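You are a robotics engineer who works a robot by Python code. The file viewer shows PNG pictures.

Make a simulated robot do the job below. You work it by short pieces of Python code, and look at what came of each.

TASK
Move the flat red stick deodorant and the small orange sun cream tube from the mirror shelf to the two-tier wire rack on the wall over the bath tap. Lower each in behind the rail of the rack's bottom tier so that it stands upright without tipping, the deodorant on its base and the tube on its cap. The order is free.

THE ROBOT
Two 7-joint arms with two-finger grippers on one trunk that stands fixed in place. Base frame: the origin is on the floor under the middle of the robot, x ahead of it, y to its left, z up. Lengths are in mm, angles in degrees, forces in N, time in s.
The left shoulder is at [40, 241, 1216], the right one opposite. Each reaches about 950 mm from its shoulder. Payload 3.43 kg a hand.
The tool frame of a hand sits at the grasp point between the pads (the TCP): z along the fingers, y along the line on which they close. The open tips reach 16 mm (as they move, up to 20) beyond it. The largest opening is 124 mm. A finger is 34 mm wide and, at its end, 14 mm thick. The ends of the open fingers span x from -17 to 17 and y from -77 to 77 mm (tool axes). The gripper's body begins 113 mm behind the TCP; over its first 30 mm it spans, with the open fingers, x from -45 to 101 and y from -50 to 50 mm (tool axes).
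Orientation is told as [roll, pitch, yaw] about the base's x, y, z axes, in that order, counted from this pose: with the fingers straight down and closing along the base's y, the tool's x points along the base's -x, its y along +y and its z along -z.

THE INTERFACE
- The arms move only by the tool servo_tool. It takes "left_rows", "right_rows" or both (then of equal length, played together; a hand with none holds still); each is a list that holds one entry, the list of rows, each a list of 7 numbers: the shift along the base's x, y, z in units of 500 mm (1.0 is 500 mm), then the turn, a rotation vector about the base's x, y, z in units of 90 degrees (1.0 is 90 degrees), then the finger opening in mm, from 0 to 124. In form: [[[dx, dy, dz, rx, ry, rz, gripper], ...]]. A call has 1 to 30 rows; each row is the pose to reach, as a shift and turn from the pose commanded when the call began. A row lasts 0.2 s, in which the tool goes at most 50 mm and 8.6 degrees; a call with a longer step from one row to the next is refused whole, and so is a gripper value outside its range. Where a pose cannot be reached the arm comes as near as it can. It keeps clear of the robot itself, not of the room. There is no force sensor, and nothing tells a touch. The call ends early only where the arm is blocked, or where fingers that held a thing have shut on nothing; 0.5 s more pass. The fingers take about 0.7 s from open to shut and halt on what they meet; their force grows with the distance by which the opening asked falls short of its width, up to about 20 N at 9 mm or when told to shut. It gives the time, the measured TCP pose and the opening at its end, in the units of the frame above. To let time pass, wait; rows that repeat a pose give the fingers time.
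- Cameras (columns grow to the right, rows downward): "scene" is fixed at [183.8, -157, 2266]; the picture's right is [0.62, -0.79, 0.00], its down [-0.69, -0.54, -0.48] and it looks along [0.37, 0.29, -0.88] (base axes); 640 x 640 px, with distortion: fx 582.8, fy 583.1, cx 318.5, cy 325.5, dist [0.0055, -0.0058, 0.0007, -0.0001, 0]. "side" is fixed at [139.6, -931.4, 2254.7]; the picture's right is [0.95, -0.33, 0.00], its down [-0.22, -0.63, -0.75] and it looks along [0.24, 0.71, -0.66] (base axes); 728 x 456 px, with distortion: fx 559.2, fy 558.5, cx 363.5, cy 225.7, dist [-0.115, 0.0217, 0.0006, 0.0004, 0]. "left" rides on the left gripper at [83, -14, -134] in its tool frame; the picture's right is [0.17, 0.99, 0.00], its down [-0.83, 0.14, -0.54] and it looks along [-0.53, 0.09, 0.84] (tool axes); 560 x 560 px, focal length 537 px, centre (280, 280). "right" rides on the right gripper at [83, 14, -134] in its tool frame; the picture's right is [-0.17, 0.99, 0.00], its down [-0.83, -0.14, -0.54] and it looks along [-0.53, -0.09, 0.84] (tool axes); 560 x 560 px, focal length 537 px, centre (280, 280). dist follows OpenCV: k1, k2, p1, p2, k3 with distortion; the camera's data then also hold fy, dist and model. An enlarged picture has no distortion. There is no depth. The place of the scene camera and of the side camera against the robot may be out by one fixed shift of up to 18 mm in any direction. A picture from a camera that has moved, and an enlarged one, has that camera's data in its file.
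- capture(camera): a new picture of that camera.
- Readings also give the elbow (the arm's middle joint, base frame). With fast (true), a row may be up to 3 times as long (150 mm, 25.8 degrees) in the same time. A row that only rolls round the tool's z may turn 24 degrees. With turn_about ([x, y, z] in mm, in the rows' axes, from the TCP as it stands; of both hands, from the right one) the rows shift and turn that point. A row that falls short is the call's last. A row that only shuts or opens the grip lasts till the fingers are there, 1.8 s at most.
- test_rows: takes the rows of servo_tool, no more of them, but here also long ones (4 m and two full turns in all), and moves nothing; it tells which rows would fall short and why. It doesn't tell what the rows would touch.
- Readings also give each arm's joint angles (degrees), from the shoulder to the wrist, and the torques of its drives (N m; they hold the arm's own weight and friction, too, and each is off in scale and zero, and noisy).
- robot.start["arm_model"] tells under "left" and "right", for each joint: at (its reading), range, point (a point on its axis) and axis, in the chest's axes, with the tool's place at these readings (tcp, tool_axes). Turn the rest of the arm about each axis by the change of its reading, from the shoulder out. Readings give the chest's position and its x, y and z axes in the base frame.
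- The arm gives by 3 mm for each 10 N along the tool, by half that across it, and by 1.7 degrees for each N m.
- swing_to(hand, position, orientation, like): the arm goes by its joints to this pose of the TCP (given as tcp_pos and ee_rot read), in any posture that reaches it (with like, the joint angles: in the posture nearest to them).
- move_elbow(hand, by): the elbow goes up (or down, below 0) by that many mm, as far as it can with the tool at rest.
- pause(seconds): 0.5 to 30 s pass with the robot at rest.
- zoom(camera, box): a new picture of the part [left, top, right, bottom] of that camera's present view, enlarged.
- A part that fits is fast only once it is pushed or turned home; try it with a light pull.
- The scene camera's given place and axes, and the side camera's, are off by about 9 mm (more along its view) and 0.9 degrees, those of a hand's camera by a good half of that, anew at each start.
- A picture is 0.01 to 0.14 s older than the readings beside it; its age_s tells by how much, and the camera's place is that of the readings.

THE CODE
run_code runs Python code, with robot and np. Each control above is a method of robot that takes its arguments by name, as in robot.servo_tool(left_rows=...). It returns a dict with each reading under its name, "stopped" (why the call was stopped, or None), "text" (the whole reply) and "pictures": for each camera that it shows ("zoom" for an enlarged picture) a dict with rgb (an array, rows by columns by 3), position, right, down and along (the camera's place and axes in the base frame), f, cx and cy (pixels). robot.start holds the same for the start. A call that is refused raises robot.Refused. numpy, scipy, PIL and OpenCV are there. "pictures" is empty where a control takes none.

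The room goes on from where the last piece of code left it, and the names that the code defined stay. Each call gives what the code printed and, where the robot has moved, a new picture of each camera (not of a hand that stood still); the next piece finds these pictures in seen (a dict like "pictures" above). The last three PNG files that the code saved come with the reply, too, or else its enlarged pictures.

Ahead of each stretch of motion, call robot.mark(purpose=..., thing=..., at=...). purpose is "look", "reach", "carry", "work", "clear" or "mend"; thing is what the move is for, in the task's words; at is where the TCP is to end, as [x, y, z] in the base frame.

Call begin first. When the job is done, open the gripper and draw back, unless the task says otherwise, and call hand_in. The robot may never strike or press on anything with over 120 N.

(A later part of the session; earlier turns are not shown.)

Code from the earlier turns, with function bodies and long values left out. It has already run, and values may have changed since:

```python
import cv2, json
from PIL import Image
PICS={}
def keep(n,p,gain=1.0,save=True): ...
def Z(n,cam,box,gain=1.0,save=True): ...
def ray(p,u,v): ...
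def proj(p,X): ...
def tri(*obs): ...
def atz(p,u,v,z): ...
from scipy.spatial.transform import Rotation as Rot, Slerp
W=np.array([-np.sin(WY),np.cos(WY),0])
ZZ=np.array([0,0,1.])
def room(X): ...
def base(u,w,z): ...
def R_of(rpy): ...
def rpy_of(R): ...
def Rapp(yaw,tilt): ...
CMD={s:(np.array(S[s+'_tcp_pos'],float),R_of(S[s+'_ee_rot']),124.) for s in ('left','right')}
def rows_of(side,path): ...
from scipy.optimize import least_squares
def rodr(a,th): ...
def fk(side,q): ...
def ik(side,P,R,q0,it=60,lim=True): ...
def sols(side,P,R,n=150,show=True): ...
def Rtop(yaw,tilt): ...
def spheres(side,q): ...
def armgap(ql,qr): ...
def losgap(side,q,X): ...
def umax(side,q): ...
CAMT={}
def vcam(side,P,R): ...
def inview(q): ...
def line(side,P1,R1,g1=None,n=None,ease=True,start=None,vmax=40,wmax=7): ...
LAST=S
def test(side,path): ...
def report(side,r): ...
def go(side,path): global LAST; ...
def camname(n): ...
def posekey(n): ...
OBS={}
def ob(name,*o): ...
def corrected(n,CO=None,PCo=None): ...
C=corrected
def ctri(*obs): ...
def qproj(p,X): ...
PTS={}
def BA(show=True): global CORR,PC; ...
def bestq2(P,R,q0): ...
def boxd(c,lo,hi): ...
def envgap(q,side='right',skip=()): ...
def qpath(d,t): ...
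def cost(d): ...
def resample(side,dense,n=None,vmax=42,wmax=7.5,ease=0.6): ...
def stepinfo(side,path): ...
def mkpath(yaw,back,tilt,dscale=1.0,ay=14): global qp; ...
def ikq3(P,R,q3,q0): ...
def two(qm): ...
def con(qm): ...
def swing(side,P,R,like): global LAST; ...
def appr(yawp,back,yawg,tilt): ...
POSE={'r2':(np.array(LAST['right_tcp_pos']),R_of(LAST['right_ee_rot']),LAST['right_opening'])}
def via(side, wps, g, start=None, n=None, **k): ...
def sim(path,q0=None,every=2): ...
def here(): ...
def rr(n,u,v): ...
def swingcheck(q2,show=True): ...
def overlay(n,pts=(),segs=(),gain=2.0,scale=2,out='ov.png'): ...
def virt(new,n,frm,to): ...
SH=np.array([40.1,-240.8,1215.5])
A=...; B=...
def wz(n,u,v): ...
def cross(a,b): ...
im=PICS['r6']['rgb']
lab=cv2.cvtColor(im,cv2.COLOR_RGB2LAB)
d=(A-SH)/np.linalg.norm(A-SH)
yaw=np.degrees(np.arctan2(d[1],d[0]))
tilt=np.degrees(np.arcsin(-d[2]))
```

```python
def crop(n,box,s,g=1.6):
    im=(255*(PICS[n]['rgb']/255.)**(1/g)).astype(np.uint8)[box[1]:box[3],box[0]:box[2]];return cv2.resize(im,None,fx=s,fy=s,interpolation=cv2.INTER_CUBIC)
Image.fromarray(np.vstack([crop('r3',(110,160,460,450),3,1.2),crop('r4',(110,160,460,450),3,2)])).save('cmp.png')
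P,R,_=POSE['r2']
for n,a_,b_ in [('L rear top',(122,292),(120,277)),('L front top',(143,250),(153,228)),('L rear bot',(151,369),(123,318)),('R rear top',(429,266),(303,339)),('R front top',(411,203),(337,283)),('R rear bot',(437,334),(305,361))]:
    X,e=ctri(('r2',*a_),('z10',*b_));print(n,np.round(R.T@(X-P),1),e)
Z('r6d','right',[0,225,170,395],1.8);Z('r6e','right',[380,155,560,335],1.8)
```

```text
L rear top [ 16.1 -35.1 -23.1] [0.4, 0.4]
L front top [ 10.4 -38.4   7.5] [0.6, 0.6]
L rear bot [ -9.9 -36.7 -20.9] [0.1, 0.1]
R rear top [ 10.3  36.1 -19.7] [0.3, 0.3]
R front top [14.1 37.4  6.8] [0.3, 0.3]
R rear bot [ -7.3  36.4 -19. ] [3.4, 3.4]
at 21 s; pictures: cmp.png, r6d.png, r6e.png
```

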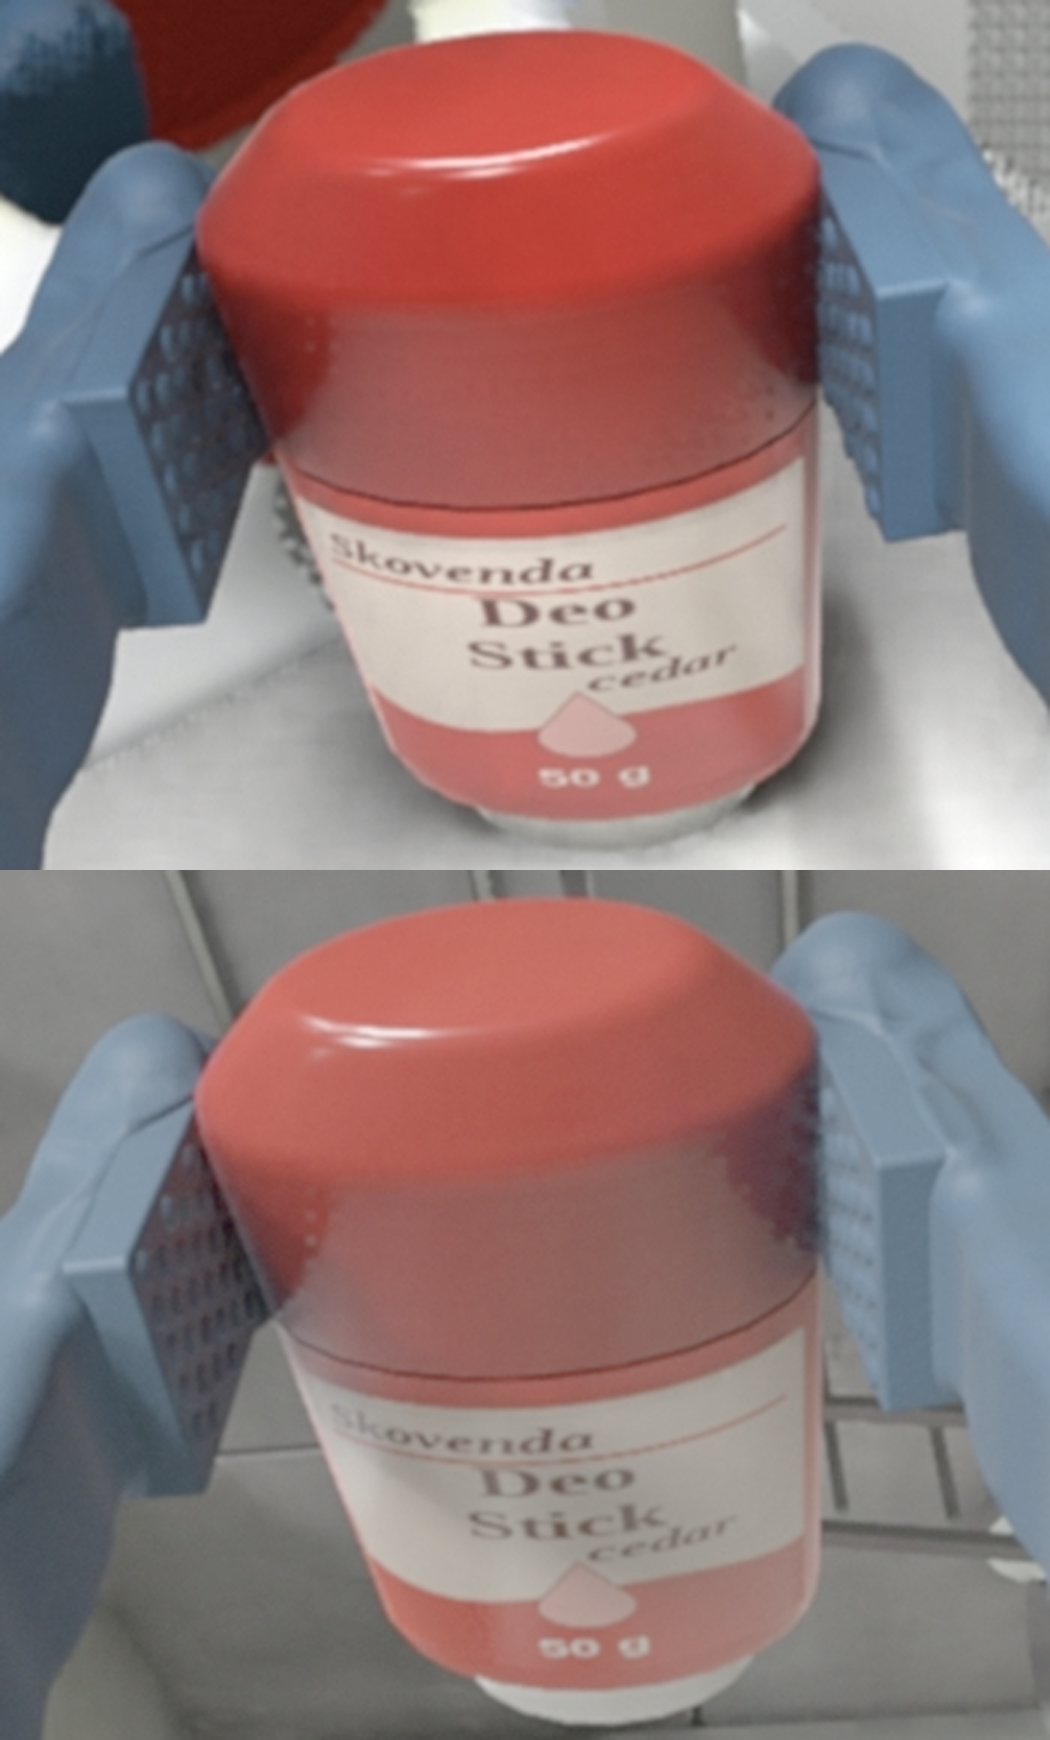

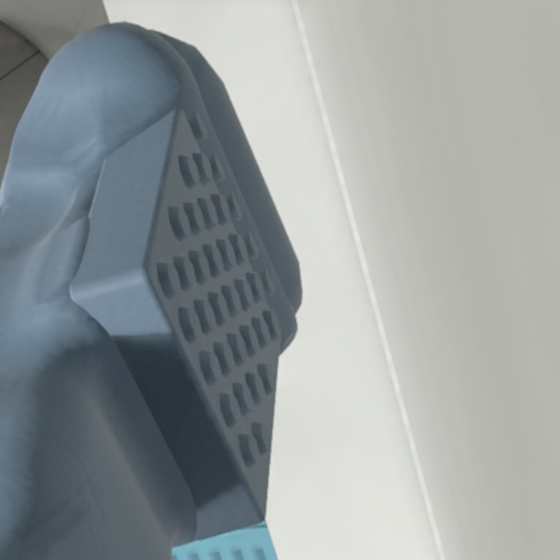

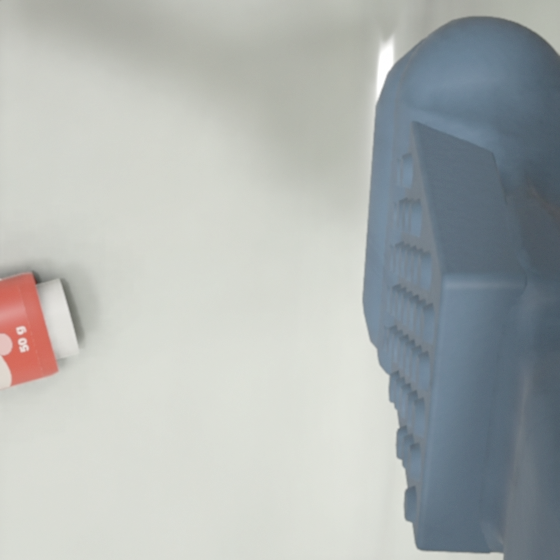

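```python
Tc=(PTS['crimpA']+PTS['crimpB'])/2;d=PTS['crimpB']-PTS['crimpA'];TY=np.degrees(np.arctan2(d[1],d[0]))+90;print(Tc,room(Tc),TY)
Gt=np.array([Tc[0],Tc[1],1276.]);Rt=Rtop(TY,22);Pp=Gt-Rt[:,2]*65
h=here()
wps=[(*h,44,82),(335,-490,1060,47,52),(380,-270,1255,62,28),(440,-60,1322,92,22),(*room(Pp),TY,22)]
p=via('right',wps,46.,vmax=42);stepinfo('right',p);q=sim(p);p2=line('right',Gt+Rt[:,2]*5,Rt,start=p[-1],n=3);sim(p2,q);t=test('right',p+p2)
```

```text
[ 328.97499811  445.98964467 1325.07374755] [ 540.9  120.8 1325.1] 100.63372465650825
rows 24 max step 40.3 6.5
0 [ 265.5 -585.5  909.8] [  87.   51.  -96.   95. -117.   85.  -25.] 0.0 env 166 basin arm 458 [ 296. -504. 1199.]
2 [ 293.9 -557.5  963.1] [  87.   54.  -90.  102. -116.   79.  -18.] 0.0 env 150 basin arm 460 [ 281. -518. 1204.]
4 [ 322.8 -516.2 1025.9] [  87.   56.  -84.  110. -116.   73.  -11.] 0.0 env 151 basin arm 462 [ 273. -525. 1208.]
6 [ 342.4 -467.5 1087.1] [  88.   55.  -79.  117. -116.   69.   -3.] 0.0 env 149 cab arm 461 [ 274. -525. 1215.]
8 [ 354.3 -413.3 1145.6] [  90.   54.  -74.  123. -117.   66.    4.] 0.0 env 131 cab arm 460 [ 282. -517. 1224.]
10 [ 364.  -354.1 1199.5] [  92.   50.  -70.  126. -117.   65.   11.] 0.0 env 88 cab arm 404 [ 299. -500. 1236.]
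12 [ 375.8 -288.8 1245.1] [  95.   43.  -67.  127. -118.   63.   16.] 0.0 env 62 handle arm 337 [ 326. -469. 1250.]
14 [ 392.6 -217.6 1279.2] [  96.   34.  -65.  124. -116.   61.   15.] 0.0 env 18 handle arm 271 [ 356. -423. 1262.]
16 [ 412.  -144.5 1307. ] [  96.   24.  -64.  117. -108.   57.    6.] 0.0 env 22 cab arm 206 [ 382. -365. 1266.]
18 [ 436.5  -69.3 1321.8] [  96.   13.  -63.  108. -100.   55.   -4.] 0.0 env 43 rollon arm 143 [ 400. -293. 1268.]
20 [ 470.1    3.8 1317.9] [ 96.   1. -65.  97. -98.  54. -11.] 0.0 env 51 shelf arm 102 [ 403. -217. 1269.]
22 [ 504.    59.3 1304. ] [ 96.  -9. -66.  87. -96.  52. -17.] 0.0 env 37 shelf arm 106 [ 394. -155. 1264.]
23 [ 510.4   68.8 1300.3] [ 96. -11. -67.  85. -96.  52. -18.] 0.0 env 33 shelf arm 110 [ 392. -144. 1262.]
0 [ 519.5   84.3 1293. ] [ 95. -13. -67.  83. -96.  51. -18.] 0.0 env 26 shelf arm 120 [ 387. -129. 1260.]
2 [ 543.2  124.8 1274.1] [ 95. -20. -69.  75. -97.  49. -19.] 0.0 env -17 lwall arm 122 [ 372.  -88. 1254.]
TEST: every row is in reach
at 21 s; pictures: scene, side
```

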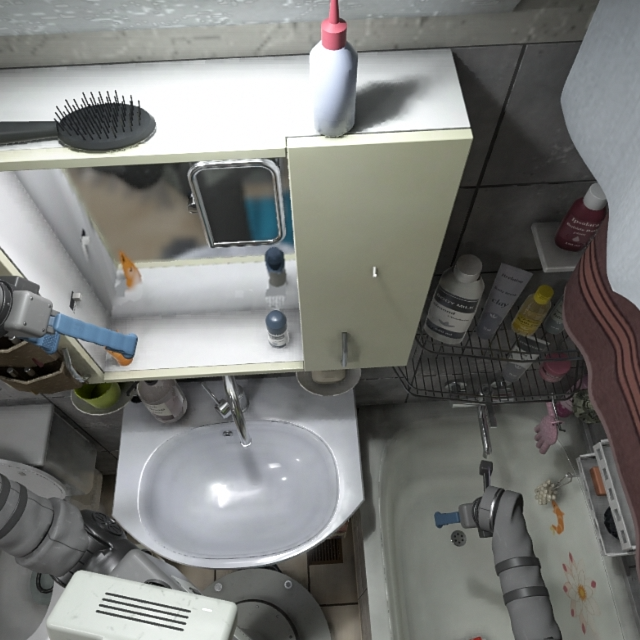

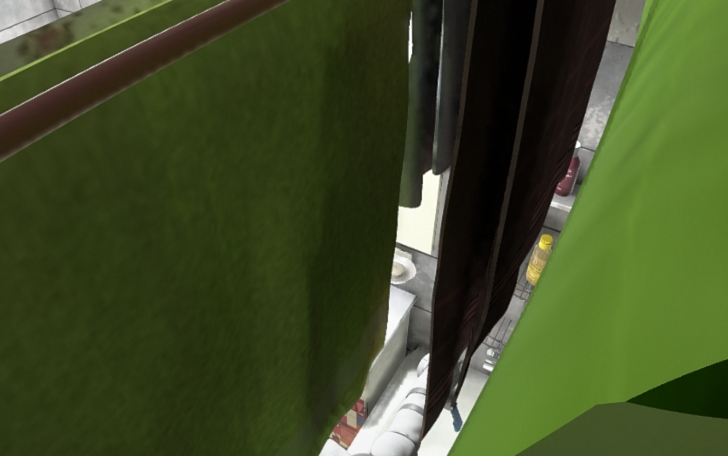

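```python
BOX={'cab':([500,-437,1215],[650,-231,1830]),'handle':([470,-312,1275],[500,-295,1405]),'shelf':([499,-232,1215],[650,180,1238]),'lwall':([499,160,1215],[650,180,1830]),'rollon':([542,-205,1233],[586,-161,1336]),'basin':([110,-330,700],[650,250,900]),'tap':([400,-120,900],[620,-20,1130]),'dish':([510,-350,990],[650,-210,1060])}
robot.mark(purpose='reach',thing='small orange sun cream tube',at=Gt.tolist())
r=go('right',p)
def snap(n,side='right'):
    keep(n,robot.capture(camera=side)['pictures'][side],save=False)
    POSE[n]=(np.array(LAST[side+'_tcp_pos']),R_of(LAST[side+'_ee_rot']),LAST[side+'_opening'])
    t,Cm=CAMT[side];p=PICS[n];R=np.array([p['right'],p['down'],p['along']]).T@np.linalg.inv(Cm);R=Rot.from_matrix(R).as_matrix()
    POSE[n]=(p['position']-R@t,R,LAST[side+'_opening'])
snap('r7');Z('r7a','right',[170,40,420,290],1.2);Z('l1d','left',[380,50,560,230],1.2)
```

```text
t 26.1 stopped None | tcp [339.1, 386.8, 1301.6] room [ 509.7   69.5 1301.6] rot [0.6, 67.8, -79.0] open 46.3 
 q [96.1, -10.8, -66.8, 84.8, -95.8, 52.2, -17.5] elbow [390.6, -143.1, 1265.3] 
 tq [19.29, 0.39, 9.14, -1.01, -0.23, -1.04, -0.09]
 err [-1.   0.   1.3] [-0.15 -0.26 -0.19]
at 26 s; pictures: scene, right, side, r7a.png, l1d.png
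```

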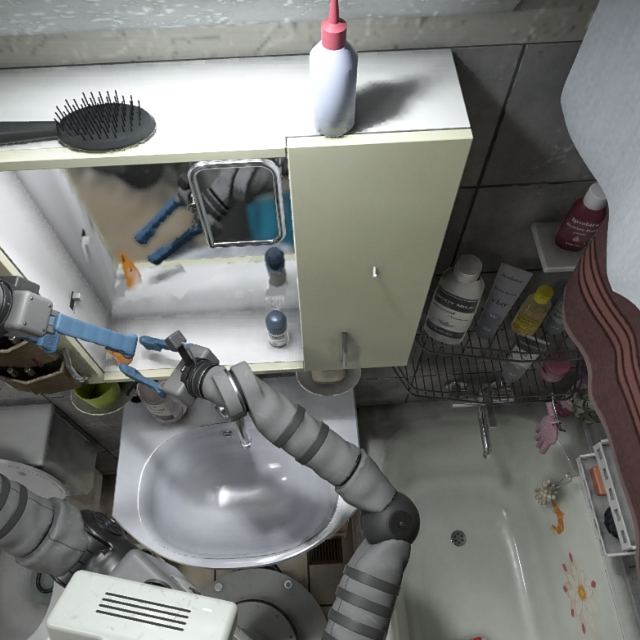

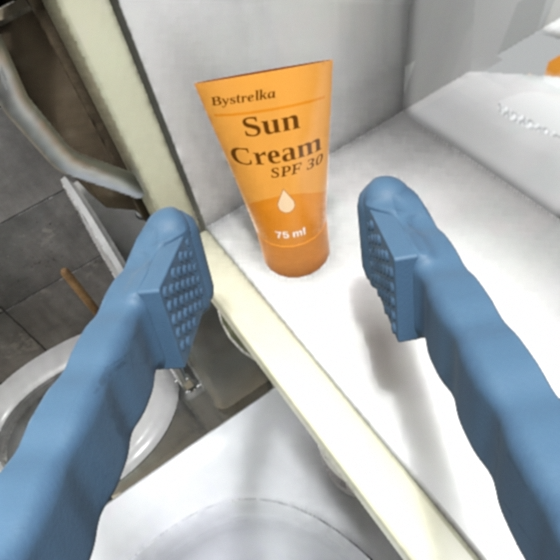

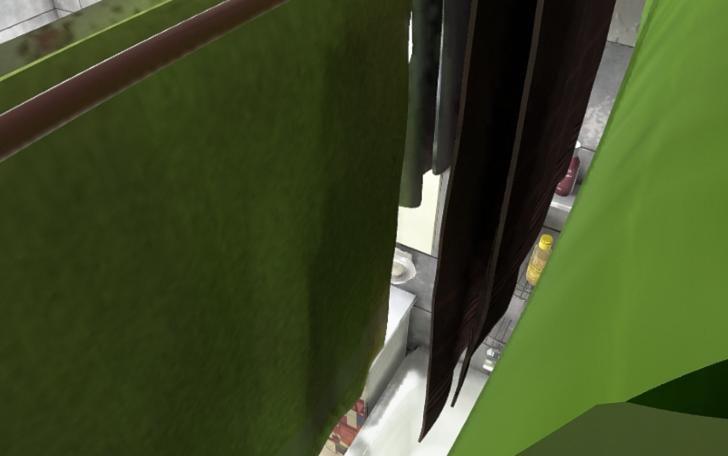

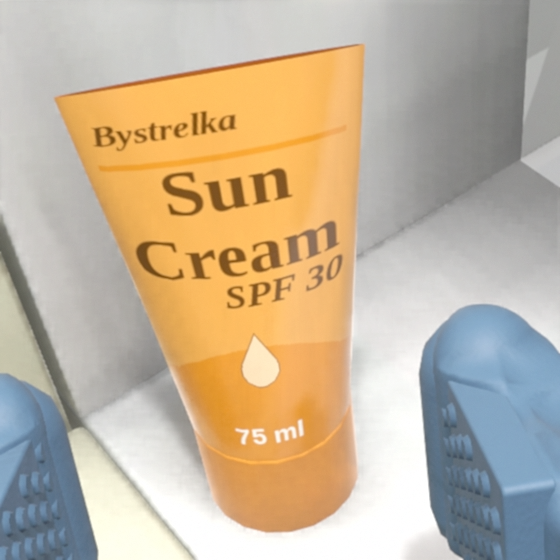

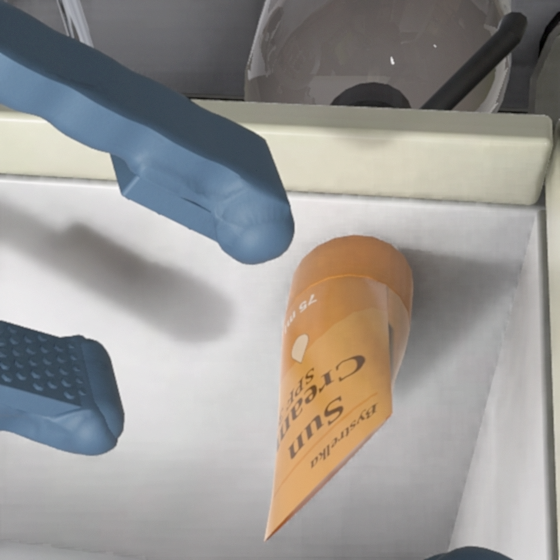

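```python
ob('crimpA',('r7a',56,98));ob('crimpB',('r7a',364,45));ob('tdrop',('r7a',254,333));ob('shL',('r7a',82,424))
ob('t7',('r7a',242,437),('l1a',192,152));ob('tB',('r7a',104,137),('l1a',280,318))
BA(False)
for n in('crimpA','crimpB','tdrop','t7','tB','shL','shR','w3b','w4b','w3f','w4f'):print(n,np.round(PTS[n],1),room(PTS[n]),[round(float(np.linalg.norm(qproj(C(a_),PTS[n])-uv)),1) for a_,uv in OBS[n].items()])
Tc=(PTS['crimpA']+PTS['crimpB'])/2;d=PTS['crimpB']-PTS['crimpA'];TY=np.degrees(np.arctan2(d[1],d[0]))+90;print(Tc,room(Tc),TY)
def circ(obs,x0):
    def f(x):
        o=[]
        for n,u,v in obs:
            c,d=ray(C(n),u,v);X=c+d*(x[2]-c[2])/d[2];o.append(np.hypot(X[0]-x[0],X[1]-x[1])-x[3])
        return o
    s=least_squares(f,x0);return np.round(s.x,1),np.round(s.fun,1)
print('cap bottom',circ([('r7a',*x) for x in[(222,510),(240,524),(268,531),(300,529),(330,516),(350,496)]]+[('l1a',*x) for x in[(172,94),(195,72),(222,57),(255,51),(290,56),(320,71),(340,98)]],[329,446,1233,14]))
print('cap top',circ([('r7a',*x) for x in[(200,439),(222,455),(250,463),(285,461),(315,448),(340,428)]]+[('l1a',*x) for x in[(160,155),(185,130),(215,115),(245,110),(280,116),(310,132),(333,160)]],[329,446,1250,14]))
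P,R,_=POSE['r7']
for n,uv in [('L rear top',(160,293)),('L rear bot',(184,366)),('R rear top',(395,261)),('R rear bot',(399,340))]:
    c,d=ray(C('r7'),*uv);c=R.T@(c-P);d=R.T@d;print(n,np.round(c+d*(-20-c[2])/d[2],1))
```

```text
{'scene': [10.94, -5.37, -17.6, -0.19, -0.53, 0.47], 'side': [-0.0, -0.0, -0.0, -0.0, 0.0, 0.0], 'left': [-2.97, 4.49, 7.16, -0.28, -0.05, 0.06], 'right': [-2.43, 0.25, 8.39, 0.11, 0.36, -0.57]}
crimpA [ 307.9  441.4 1326.5] [ 521.9  131.1 1326.5] [0.8, 0.8, 0.4]
crimpB [ 349.7  449.7 1326.7] [ 559.   110.  1326.7] [0.9, 0.3, 0.2]
tdrop [ 331.   434.4 1287.2] [ 534.8  110.7 1287.2] [2.9, 1.7, 2.0]
t7 [ 326.6  431.4 1265.8] [ 529.5  111.3 1265.8] [1.2, 1.1]
tB [ 313.3  441.  1320.2] [ 525.8  127.3 1320.2] [0.2, 0.2]
shL [ 284.2  459.1 1235.7] [ 515.7  160.  1235.7] [0.7, 0.7, 0.8]
shR [ 542.9  164.1 1236.1] [ 517.4 -232.3 1236.1] [1.9, 0.4, 0.9, 0.9]
w3b [835.6  29.7 927.3] [ 650.1 -525.8  927.3] [1.1, 0.8, 1.0, 0.3]
w4b [848.4  14.7 927.7] [ 649.9 -545.5  927.7] [0.6, 0.5, 0.6, 0.5]
w3f [760.8 -35.8 927.8] [ 550.7 -526.2  927.8] [1.6, 1.5, 0.7]
w4f [771.7 -52.8 927.3] [ 547.7 -546.1  927.3] [0.4, 0.7, 0.9]
[ 328.79118418  445.54294973 1326.63889939] [ 540.4  120.5 1326.6] 101.24927386950326
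cap bottom (array([ 328.6,  445.5, 1239. ,   15.5]), array([-0.7, -0.3, -0.3, -0. ,  0.1, -0. ,  0.1,  0.1,  0.4,  0.4,  0.2,  0.2, -0.2]))
cap top (array([ 328.7,  445.1, 1260. ,   15.2]), array([-0.4, -0.3, -0.1,  0. , -0.2,  0.1, -0.1,  0.1,  0.3,  0.4,  0.1, -0. , -0. ]))
L rear top [ 11.  -28.1 -20. ]
L rear bot [-12.5 -28.2 -20. ]
R rear top [ 11.3  28.2 -20. ]
R rear bot [-12.5  28.3 -20. ]
at 26 s; pictures: none, as the robot has not moved
```

```python
Rt=Rtop(TY,22);fw=np.array([np.cos(np.radians(TY)),np.sin(np.radians(TY)),0])
Gt=np.array([328.7,445.4,1280.])+3*fw
p=line('right',Gt,Rt,n=6);t=test('right',p+[(Gt+ZZ*12-fw*5,Rt,46.)])
if 'every row' in t['text']:
    robot.mark(purpose='reach',thing='small orange sun cream tube',at=Gt.tolist())
    r=go('right',p)
    snap('r8');Z('r8a','right',[160,130,440,410],1.0)
    if not r['stopped'] and np.linalg.norm(np.array(r['right_tcp_pos'])-Gt)<2.5:
        r=go('right',[(Gt,Rt,0.)])
        snap('r9');Z('r9a','right',[160,130,440,410],1.0);Z('l1e','left',[380,50,560,230],1.2)
```

```text
TEST: every row is in reach
t 28.0 stopped None | tcp [326.3, 448.8, 1280.7] room [ 540.7  124.6 1280.7] rot [0.4, 67.7, -78.4] open 46.3 
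 q [95.6, -20.1, -68.7, 74.8, -95.9, 49.6, -20.3] elbow [368.9, -88.1, 1262.1] 
 tq [19.16, 0.78, 9.58, -0.5, -0.19, -1.04, -0.1]
 err [-1.8  0.5  0.7] [-0.26 -0.21 -0.02]
t 28.9 stopped None | tcp [326.3, 448.6, 1280.7] room [ 540.6  124.5 1280.7] rot [0.4, 67.7, -78.4] open 27.8 
 q [95.6, -20.1, -68.8, 74.9, -95.9, 49.5, -20.2] elbow [368.9, -88.1, 1262.1] 
 tq [18.45, 0.74, 9.51, -0.78, -0.09, -0.92, -0.17]
 err [-1.8  0.3  0.7] [-0.26 -0.21 -0.02]
at 29 s; pictures: scene, right, side, r8a.png, r9a.png, l1e.png
```

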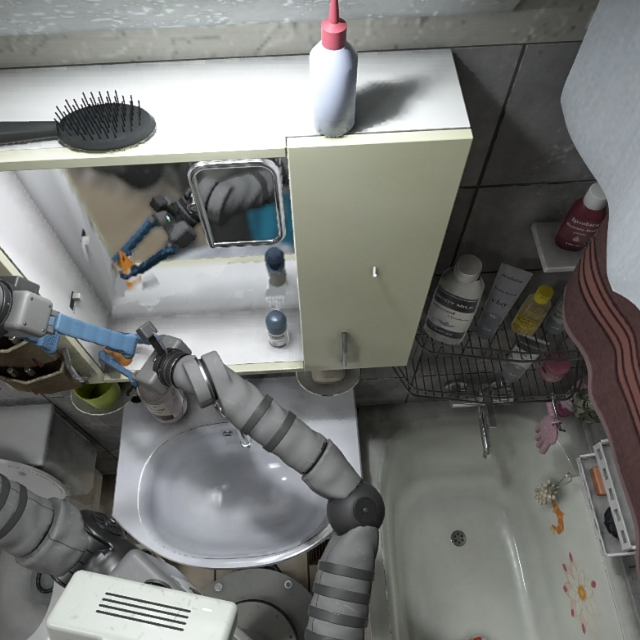

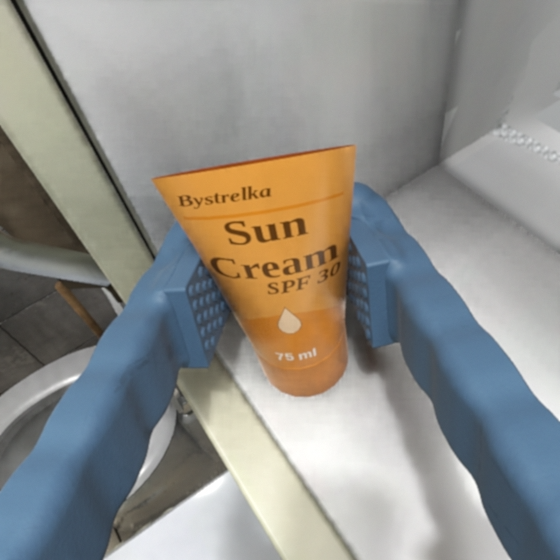

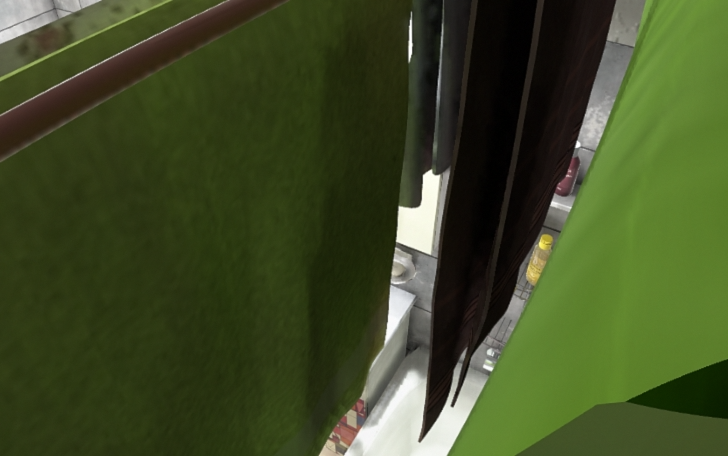

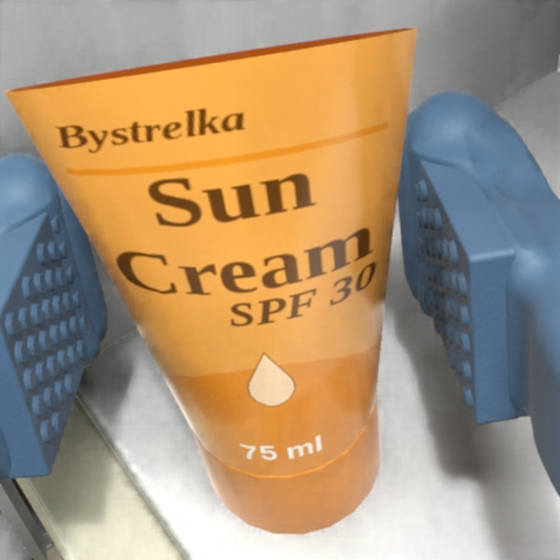

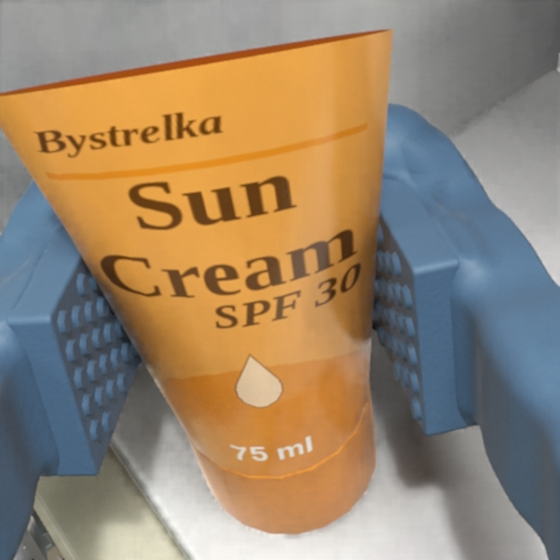

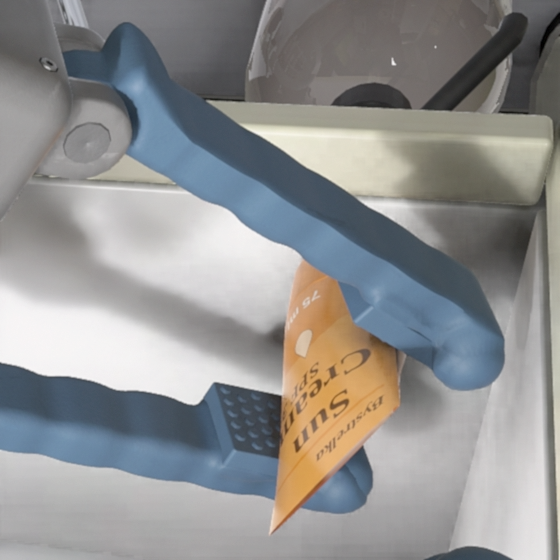

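```python
for n,uv in {'crimpA':(8,92),'crimpB':(416,29),'tdrop':(264,352),'t7':(248,452),'tB':(73,137)}.items(): ob(n,('r8a',*uv))
del OBS['tdrop']['z5'];BA(False)
cb,e=circ([('r7a',*x) for x in[(222,510),(240,524),(268,531),(300,529),(330,516),(350,496)]]+[('r8a',*x) for x in[(222,500),(250,524),(285,533),(320,529),(352,512),(374,484)]]+[('l1a',*x) for x in[(172,94),(195,72),(222,57),(255,51),(290,56),(320,71),(340,98)]],[329,446,1233,14]);print(cb,e)
TM={n:PTS[n]-cb[:3] for n in('crimpA','crimpB','tdrop','t7','tB')};print({k:np.round(v,1) for k,v in TM.items()})
def objpose(M,obs,P0,R0_):
    def f(x):
        Rr=Rot.from_rotvec(x[3:],degrees=True).as_matrix()@R0_
        return np.r_[np.concatenate([qproj(C(n),P0+x[:3]+Rr@M[k])-uv for n,k,uv in obs]),x/10]
    s=least_squares(f,np.zeros(6));print('pose delta',np.round(s.x,2),'rms',np.round(np.sqrt(np.mean(s.fun**2)),2))
    return P0+s.x[:3],Rot.from_rotvec(s.x[3:],degrees=True).as_matrix()@R0_
Po,Ro=objpose(TM,[('r9a','crimpB',(391,31)),('r9a','tdrop',(251,354)),('r9a','t7',(238,453)),('r9a','tB',(51,141)),('r9','crimpA',(153,180)),('l1e','crimpA',(399,405)),('l1e','crimpB',(270,534)),('l1e','tdrop',(303,357)),('l1e','t7',(316,295))],cb[:3],np.eye(3))
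P,R,_=POSE['r9'];INH=(R.T@(Po-P),R.T@Ro);print('base in tool',np.round(INH[0],1),'axis in tool',np.round(INH[1][:,2],3))
h=here()
wps=[(*h,TY,22),(h[0]-5,h[1]-8,h[2]+13,TY,22),(500,55,1312,TY-2,22),(432,-70,1315,88,22),(385,-270,1235,62,22),(400,-450,1110,52,22),(440,-520,1062,50,22),(480,-536,1052,50,22)]
pc=via('right',wps,0.,vmax=38);stepinfo('right',pc);q=sim(pc)
p2=[(base(u,-536,z),Rtop(50,22),0.) for u,z in[(560,1052),(603,1050),(603,975)]];sim(p2,q,1);t=test('right',pc+p2)
```

```text
{'scene': [10.91, -5.34, -17.37, -0.19, -0.53, 0.48], 'side': [0.0, 0.0, 0.0, -0.0, -0.0, 0.0], 'left': [-2.74, 4.55, 7.23, -0.28, -0.07, 0.07], 'right': [-2.49, 0.29, 8.49, 0.11, 0.36, -0.56]}
[ 328.6  445.8 1238.4   15.2] [-0.5 -0.3 -0.3 -0.2 -0.  -0.  -0.4 -0.2 -0.1 -0.   0.  -0.1  0.4  0.3  0.5  0.5  0.3  0.2 -0.1]
{'crimpA': array([-20.8,  -4.3,  88.3]), 'crimpB': array([21.1,  4. , 88.6]), 'tdrop': array([  2.4, -11. ,  49. ]), 't7': array([ -2.1, -14.4,  27.6]), 'tB': array([-15.3,  -4.7,  82. ])}
pose delta [-0.82 -0.21  0.33  0.37 -1.04 -0.25] rms 1.39
base in tool [-41.1   1.3  12.6] axis in tool [ 0.924 -0.016 -0.383]
rows 24 max step 37.3 4.9
0 [ 538.7  118.2 1289.5] [ 96. -19. -68.  75. -95.  50. -21.] 0.0 env -1 lwall arm 114 [ 373.  -93. 1263.]
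2 [ 508.8   69.7 1310.3] [ 97. -11. -67.  85. -96.  52. -16.] 0.0 env 50 shelf arm 100 [ 390. -145. 1272.]
4 [ 470.2    6.1 1313.9] [  97.    1.  -66.   98. -100.   52.   -7.] 0.0 env 54 shelf arm 103 [ 402. -218. 1273.]
6 [ 435.8  -59.9 1315. ] [  97.   12.  -65.  110. -104.   53.    3.] 0.0 env 56 shelf arm 139 [ 399. -292. 1276.]
8 [ 412.2 -129.2 1303.7] [  97.   23.  -65.  119. -110.   54.   12.] 0.0 env 44 cab arm 198 [ 383. -360. 1270.]
10 [ 394.2 -195.3 1274.7] [  95.   33.  -67.  127. -120.   55.   20.] 0.0 env 37 handle arm 264 [ 360. -418. 1254.]
12 [ 385.2 -260.6 1239.9] [  91.   42.  -68.  130. -126.   55.   23.] 0.0 env 48 handle arm 331 [ 332. -463. 1230.]
14 [ 386.4 -324.6 1202. ] [  85.   49.  -70.  129. -127.   50.   20.] 0.0 env 72 cab arm 398 [ 304. -496. 1204.]
16 [ 391.  -384.8 1158.3] [  80.   53.  -72.  125. -126.   43.   15.] 0.0 env 88 cab arm 461 [ 280. -517. 1182.]
18 [ 399.  -444.2 1114.1] [  75.   56.  -74.  118. -120.   36.    8.] 0.0 env 116 dish arm 463 [ 266. -527. 1165.]
20 [ 422.8 -501.8 1074.2] [  73.   54.  -76.  107. -110.   29.   -4.] 0.0 env 108 dish arm 461 [ 273. -518. 1154.]
22 [ 469.2 -533.5 1053.4] [ 73.  47. -77.  94. -99.  27. -17.] 0.0 env 105 dish arm 456 [ 304. -486. 1144.]
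23 [ 480. -536. 1052.] [ 73.  45. -77.  91. -97.  28. -19.] 0.0 env 104 dish arm 455 [ 311. -478. 1142.]
0 [ 560. -536. 1052.] [ 75.  32. -76.  75. -92.  30. -28.] 0.0 env 97 dish arm 442 [ 358. -408. 1138.]
1 [ 603. -536. 1050.] [ 75.  24. -74.  63. -88.  32. -36.] 0.0 env 97 dish arm 434 [ 378. -361. 1136.]
2 [ 603. -536.  975.] [ 68.  21. -71.  58. -84.  29. -47.] 0.0 env 98 dish arm 432 [ 370. -346. 1092.]
TEST: every row is in reach
at 29 s; pictures: scene, side
```

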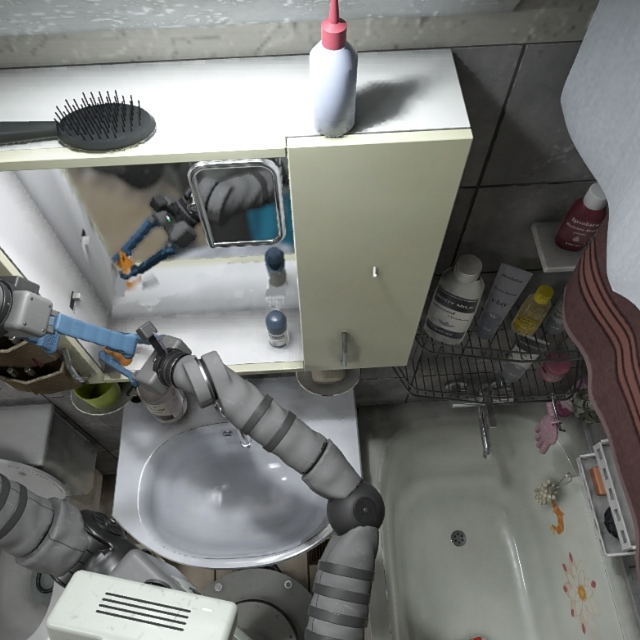

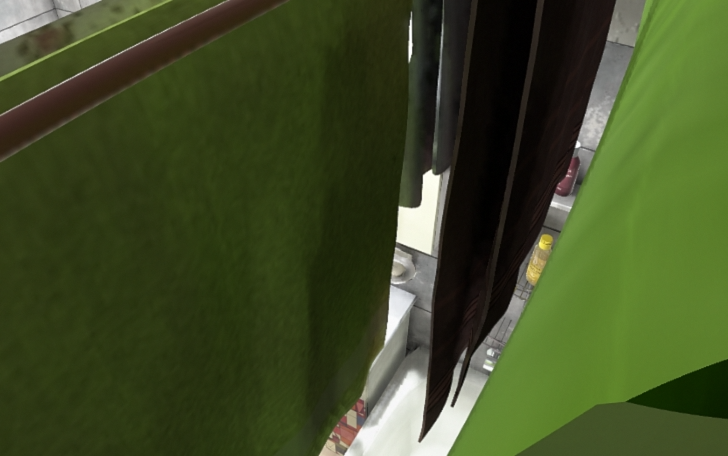

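```python
P,R,_=POSE['r2'];X,e=ctri(('z10',52,443),('l1c',55,190));print('camera cube centre in tool',np.round(R.T@(X-P)),e)
robot.mark(purpose='carry',thing='small orange sun cream tube',at=base(603,-536,972).tolist())
r=go('right',pc)
snap('r10');Z('r10a','right',[160,130,440,410],1.6);Z('r10b','right',[220,330,450,560],2.0);Z('z15','scene',[385,340,495,450],1.8)
```

```text
camera cube centre in tool [  89.   14. -149.] [1.3, 1.3]
t 34.3 stopped None | tcp [714.5, -89.9, 1052.9] room [ 480.3 -536.6 1052.9] rot [-0.1, 68.0, -130.2] open 27.8 
 q [71.6, 44.5, -74.1, 91.6, -99.6, 29.6, -19.2] elbow [311.7, -478.1, 1133.5] 
 tq [23.17, 1.11, 10.45, 0.7, -0.11, -1.19, -0.22]
 err [ 0.6 -0.3  0.9] [ 0.02  0.03 -0.11]
at 34 s; pictures: scene, right, side, r10a.png, r10b.png, z15.png
```

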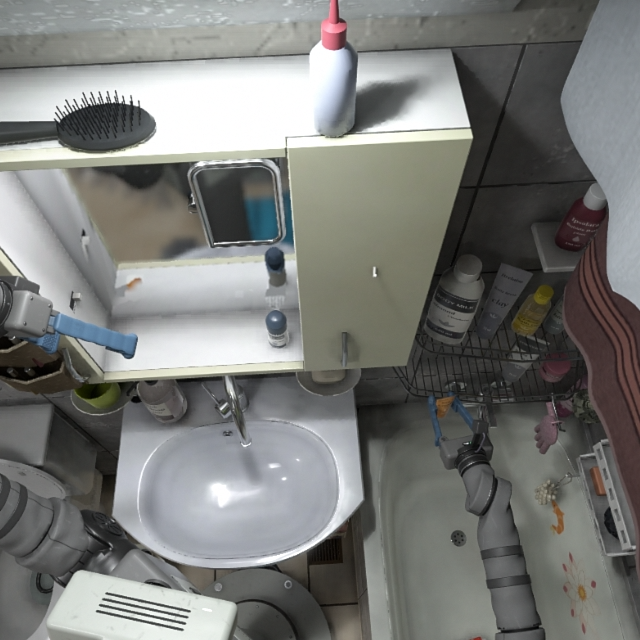

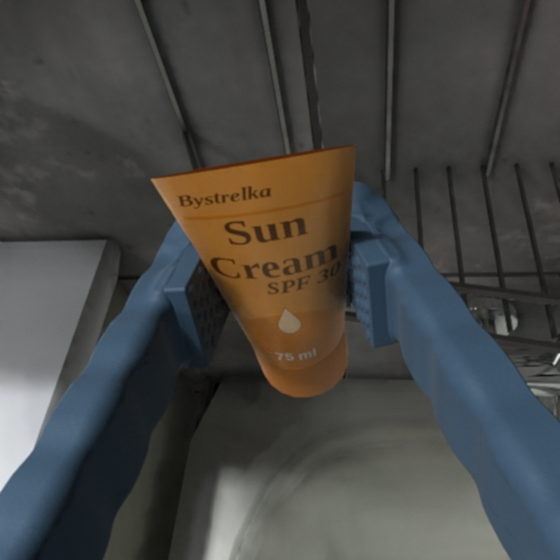

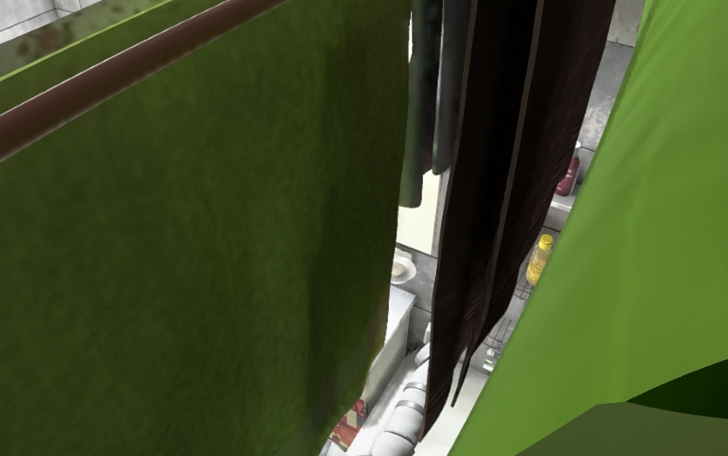

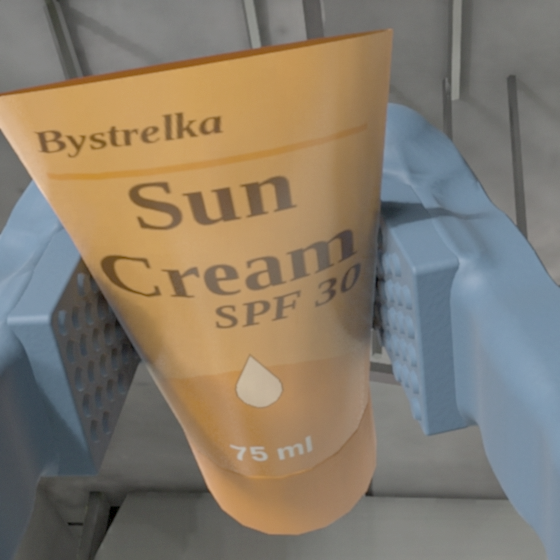

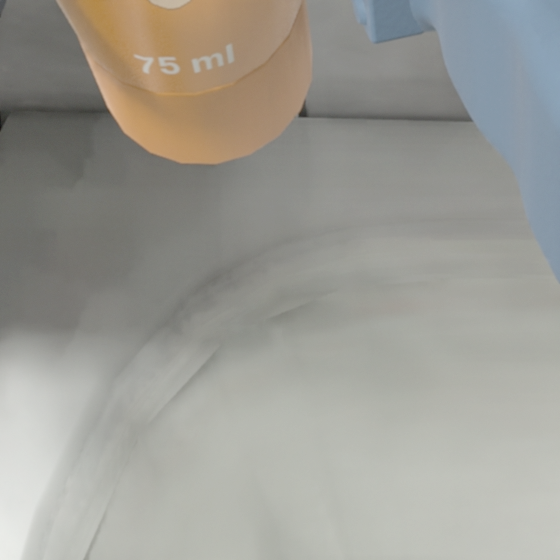

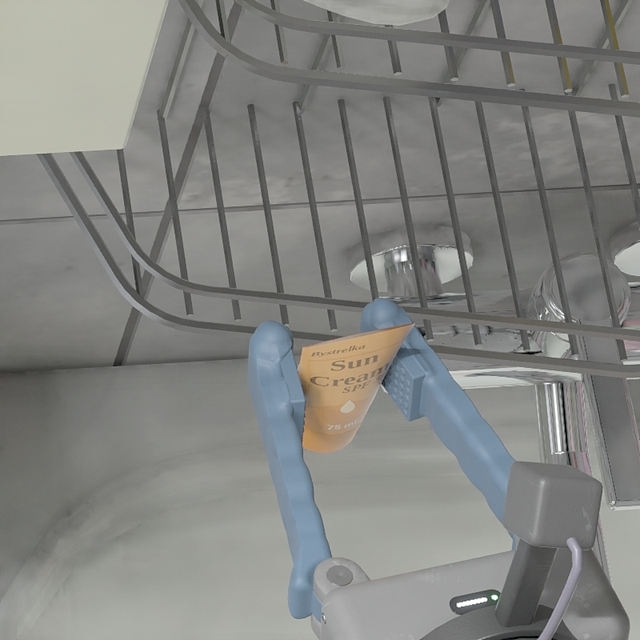

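```python
for n,o in {'w5b':('r10a',447,76),'w6b':('r10a',511,76),'w7b':('r10',449,168),'w8b':('r10',482,167),'w9b':('r10',517,166)}.items(): print(n,np.round(proj(C(o[0]),PTS[n])),o[1:]);ob(n,o)
BA(False)
for n in('w3b','w4b','w3f','w4f'):print(n,room(PTS[n]))
wm=np.mean([PTS[n]@W for n in('w3b','w4b','w3f','w4f')]);zf=np.mean([PTS[n][2] for n in('w3b','w4b','w3f','w4f')])+1.3
def plumb(R,axis_tool):
    v=R@axis_tool;c=np.cross(v,ZZ);return Rot.from_rotvec(c/np.linalg.norm(c)*np.arcsin(np.linalg.norm(c))).as_matrix()@R
Rpl=plumb(Rtop(50,22),INH[1][:,2]);Ppl=base(598,wm,zf)-Rpl@INH[0];print(room(Ppl),rpy_of(Rpl))
h=here();e=room(Ppl)
p=via('right',[(*h,50,22),(550,e[1],1052,50,22),(e[0]-8,e[1],1042,50,22),(e[0],e[1],1020,50,22),(e[0],e[1],e[2]+8,50,22)],0.,vmax=18)
sl=Slerp([0,1],Rot.from_matrix([CMD['right'][1],Rpl]));p=[(P,sl(min(1,(i+1)/7)).as_matrix(),g) for i,(P,R,g) in enumerate(p)];stepinfo('right',p);t=test('right',p)
if 'every row' in t['text']:
    robot.mark(purpose='carry',thing='small orange sun cream tube',at=Ppl.tolist())
    r=go('right',p)
    snap('r11');Z('r11a','right',[160,130,440,410],1.6);Z('r11b','right',[200,330,430,560],2.0)
```

```text
w5b [444.  83.] (447, 76)
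w6b [511.  80.] (511, 76)
w7b [448. 169.] (449, 168)
w8b [482. 167.] (482, 167)
w9b [515. 165.] (517, 166)
{'scene': [10.82, -5.03, -17.19, -0.17, -0.53, 0.47], 'side': [0.0, 0.0, -0.0, -0.0, -0.0, 0.0], 'left': [-2.69, 4.46, 7.36, -0.29, -0.08, 0.06], 'right': [-2.46, 0.33, 8.67, 0.1, 0.36, -0.58]}
w3b [ 650.4 -525.8  927.2]
w4b [ 650.1 -545.5  927.7]
w3f [ 551.  -526.2  927.6]
w4f [ 547.9 -546.   927.3]
[ 602.  -534.7  971.6] [  -2.40604282   67.44476325 -132.22652382]
rows 13 max step 16.5 0.2
TEST: every row is in reach
t 37.5 stopped None | tcp [803.8, -8.0, 978.8] room [ 601.4 -533.4  978.8] rot [-1.9, 67.5, -131.9] open 27.8 
 q [67.5, 21.3, -69.7, 59.5, -87.8, 30.4, -43.9] elbow [369.1, -345.0, 1092.2] 
 tq [26.65, -0.46, 8.75, 2.15, 0.26, -0.94, -0.24]
 err [-1.3  0.6 -0.8] [-0.09 -0.18 -0.14]
at 37 s; pictures: scene, right, side, r11a.png, r11b.png
```

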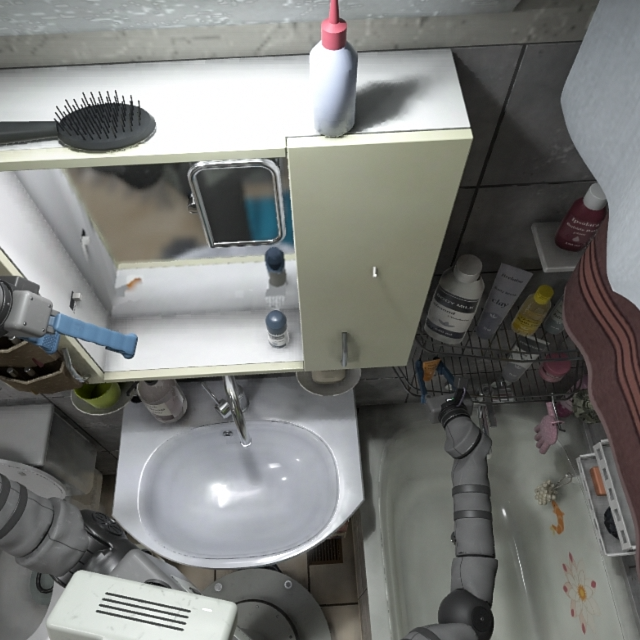

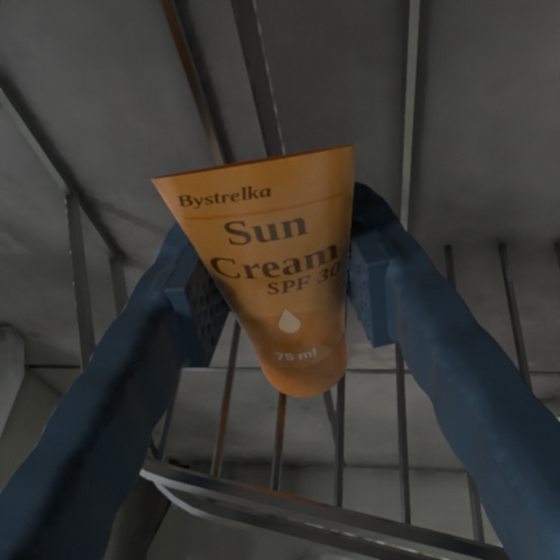

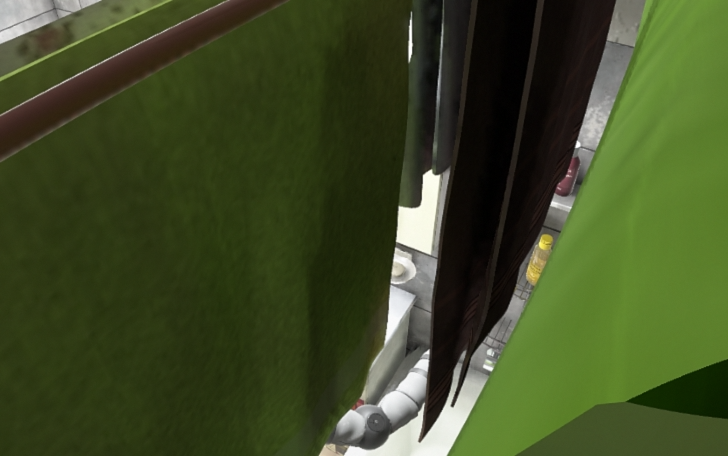

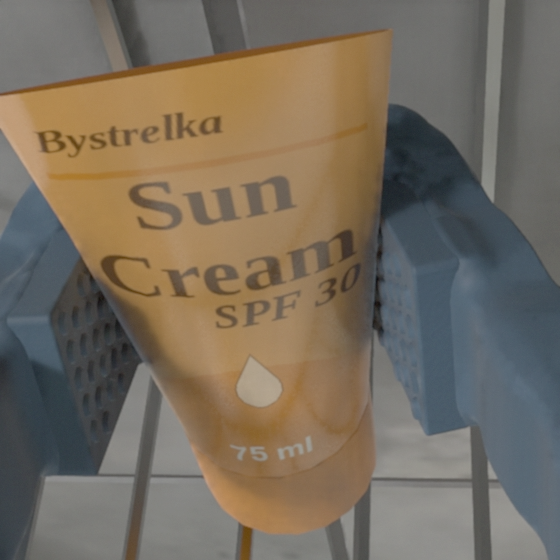

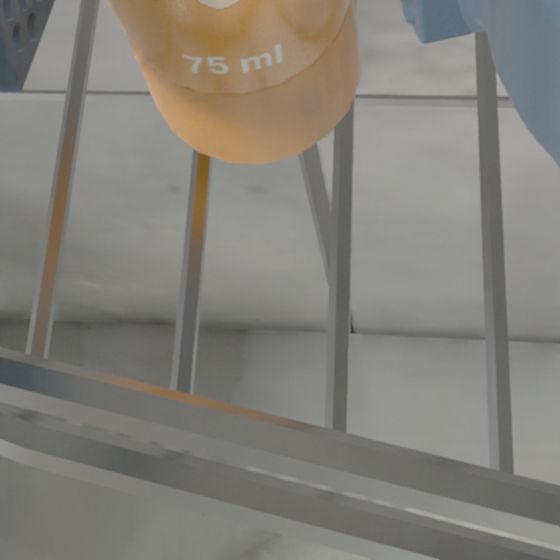

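```python
P,R,_=POSE['r11'];Pb=P+R@INH[0];print('base',room(Pb),'axis',np.round(R@INH[1][:,2],3))
for n,o in {'w6b':('r11',448,246),'w7b':('r11',502,245),'rimwall':('r11',116,257),'railwall':('r11',71,194)}.items(): print(n,np.round(proj(C(o[0]),PTS[n])),o[1:]);ob(n,o)
BA(False)
for n in('w6b','w7b','railwall','rimwall','w3f'):print(n,room(PTS[n]))
for uv in [(86,20),(38,350),(201,160),(183,385),(344,130),(337,425),(487,60),(502,465)]: print(uv,room(atz(C('r11b'),*uv,927.5)))
Xs=np.array([room(atz(C('r11b'),*uv,Pb[2])) for uv in [(172,130),(195,151),(222,161),(250,164),(285,159),(315,144),(345,115)]])
s=least_squares(lambda x:np.hypot(Xs[:,0]-x[0],Xs[:,1]-x[1])-15.2,[598,-535]);print(s.x,s.fun)
```

```text
base [ 599.5 -533.   937.3] axis [-0.     0.001  1.   ]
w6b [450. 250.] (448, 246)
w7b [504. 249.] (502, 245)
rimwall [112. 263.] (116, 257)
railwall [ 70. 200.] (71, 194)
{'scene': [10.49, -4.6, -16.58, -0.15, -0.52, 0.46], 'side': [-0.0, 0.0, 0.0, -0.0, -0.0, 0.0], 'left': [-2.66, 4.2, 7.71, -0.31, -0.07, 0.05], 'right': [-2.35, 0.64, 8.95, 0.11, 0.35, -0.6]}
w6b [ 650.4 -585.4  927.7]
w7b [ 650.6 -605.4  927.3]
railwall [ 647.8 -445.8  966.8]
rimwall [ 648.3 -446.2  926.5]
w3f [ 551.3 -526.2  927.5]
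(86, 20) [ 609.3 -505.8  927.5]
(38, 350) [ 560.1 -506.4  927.5]
(201, 160) [ 587.2 -525.7  927.5]
(183, 385) [ 556.8 -526.1  927.5]
(344, 130) [ 592.3 -545.6  927.5]
(337, 425) [ 553.2 -546.   927.5]
(487, 60) [ 603.4 -565.6  927.5]
(502, 465) [ 549.9 -565.8  927.5]
[ 598.14165844 -533.61164493] [-0.24053557  0.09266754  0.06222431  0.05300998  0.08560977 -0.03365346 -0.14636376]
at 37 s; pictures: none, as the robot has not moved
```

```python
print(room(POSE['r11'][0]),room(CMD['right'][0]))
P1=CMD['right'][0]-1.8*W-9.0*ZZ
robot.mark(purpose='carry',thing='small orange sun cream tube',at=P1.tolist())
r=go('right',line('right',P1,CMD['right'][1],n=3))
snap('r12');Z('r12b','right',[200,330,430,560],2.0)
P,R,_=POSE['r12'];Pb=P+R@INH[0];print('base',room(Pb),'axis',np.round(R@INH[1][:,2],3))
```

```text
[ 603.5 -531.8  980.1] [ 602.  -534.7  979.6]
t 38.4 stopped None | tcp [805.6, -8.0, 973.1] room [ 602.7 -534.6  973.1] rot [-2.4, 67.5, -132.5] open 27.8 
 q [66.9, 20.6, -68.9, 58.2, -86.7, 30.7, -46.1] elbow [368.6, -344.5, 1086.1] 
 tq [24.24, 0.52, 6.92, 0.76, -0.36, -0.58, -0.22]
 err [-0.7  2.   2.5] [ 0.04 -0.04 -0.28]
base [ 600.4 -534.3  931. ] axis [ 0.001 -0.002  1.   ]
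at 38 s; pictures: scene, right, side, r12b.png
```

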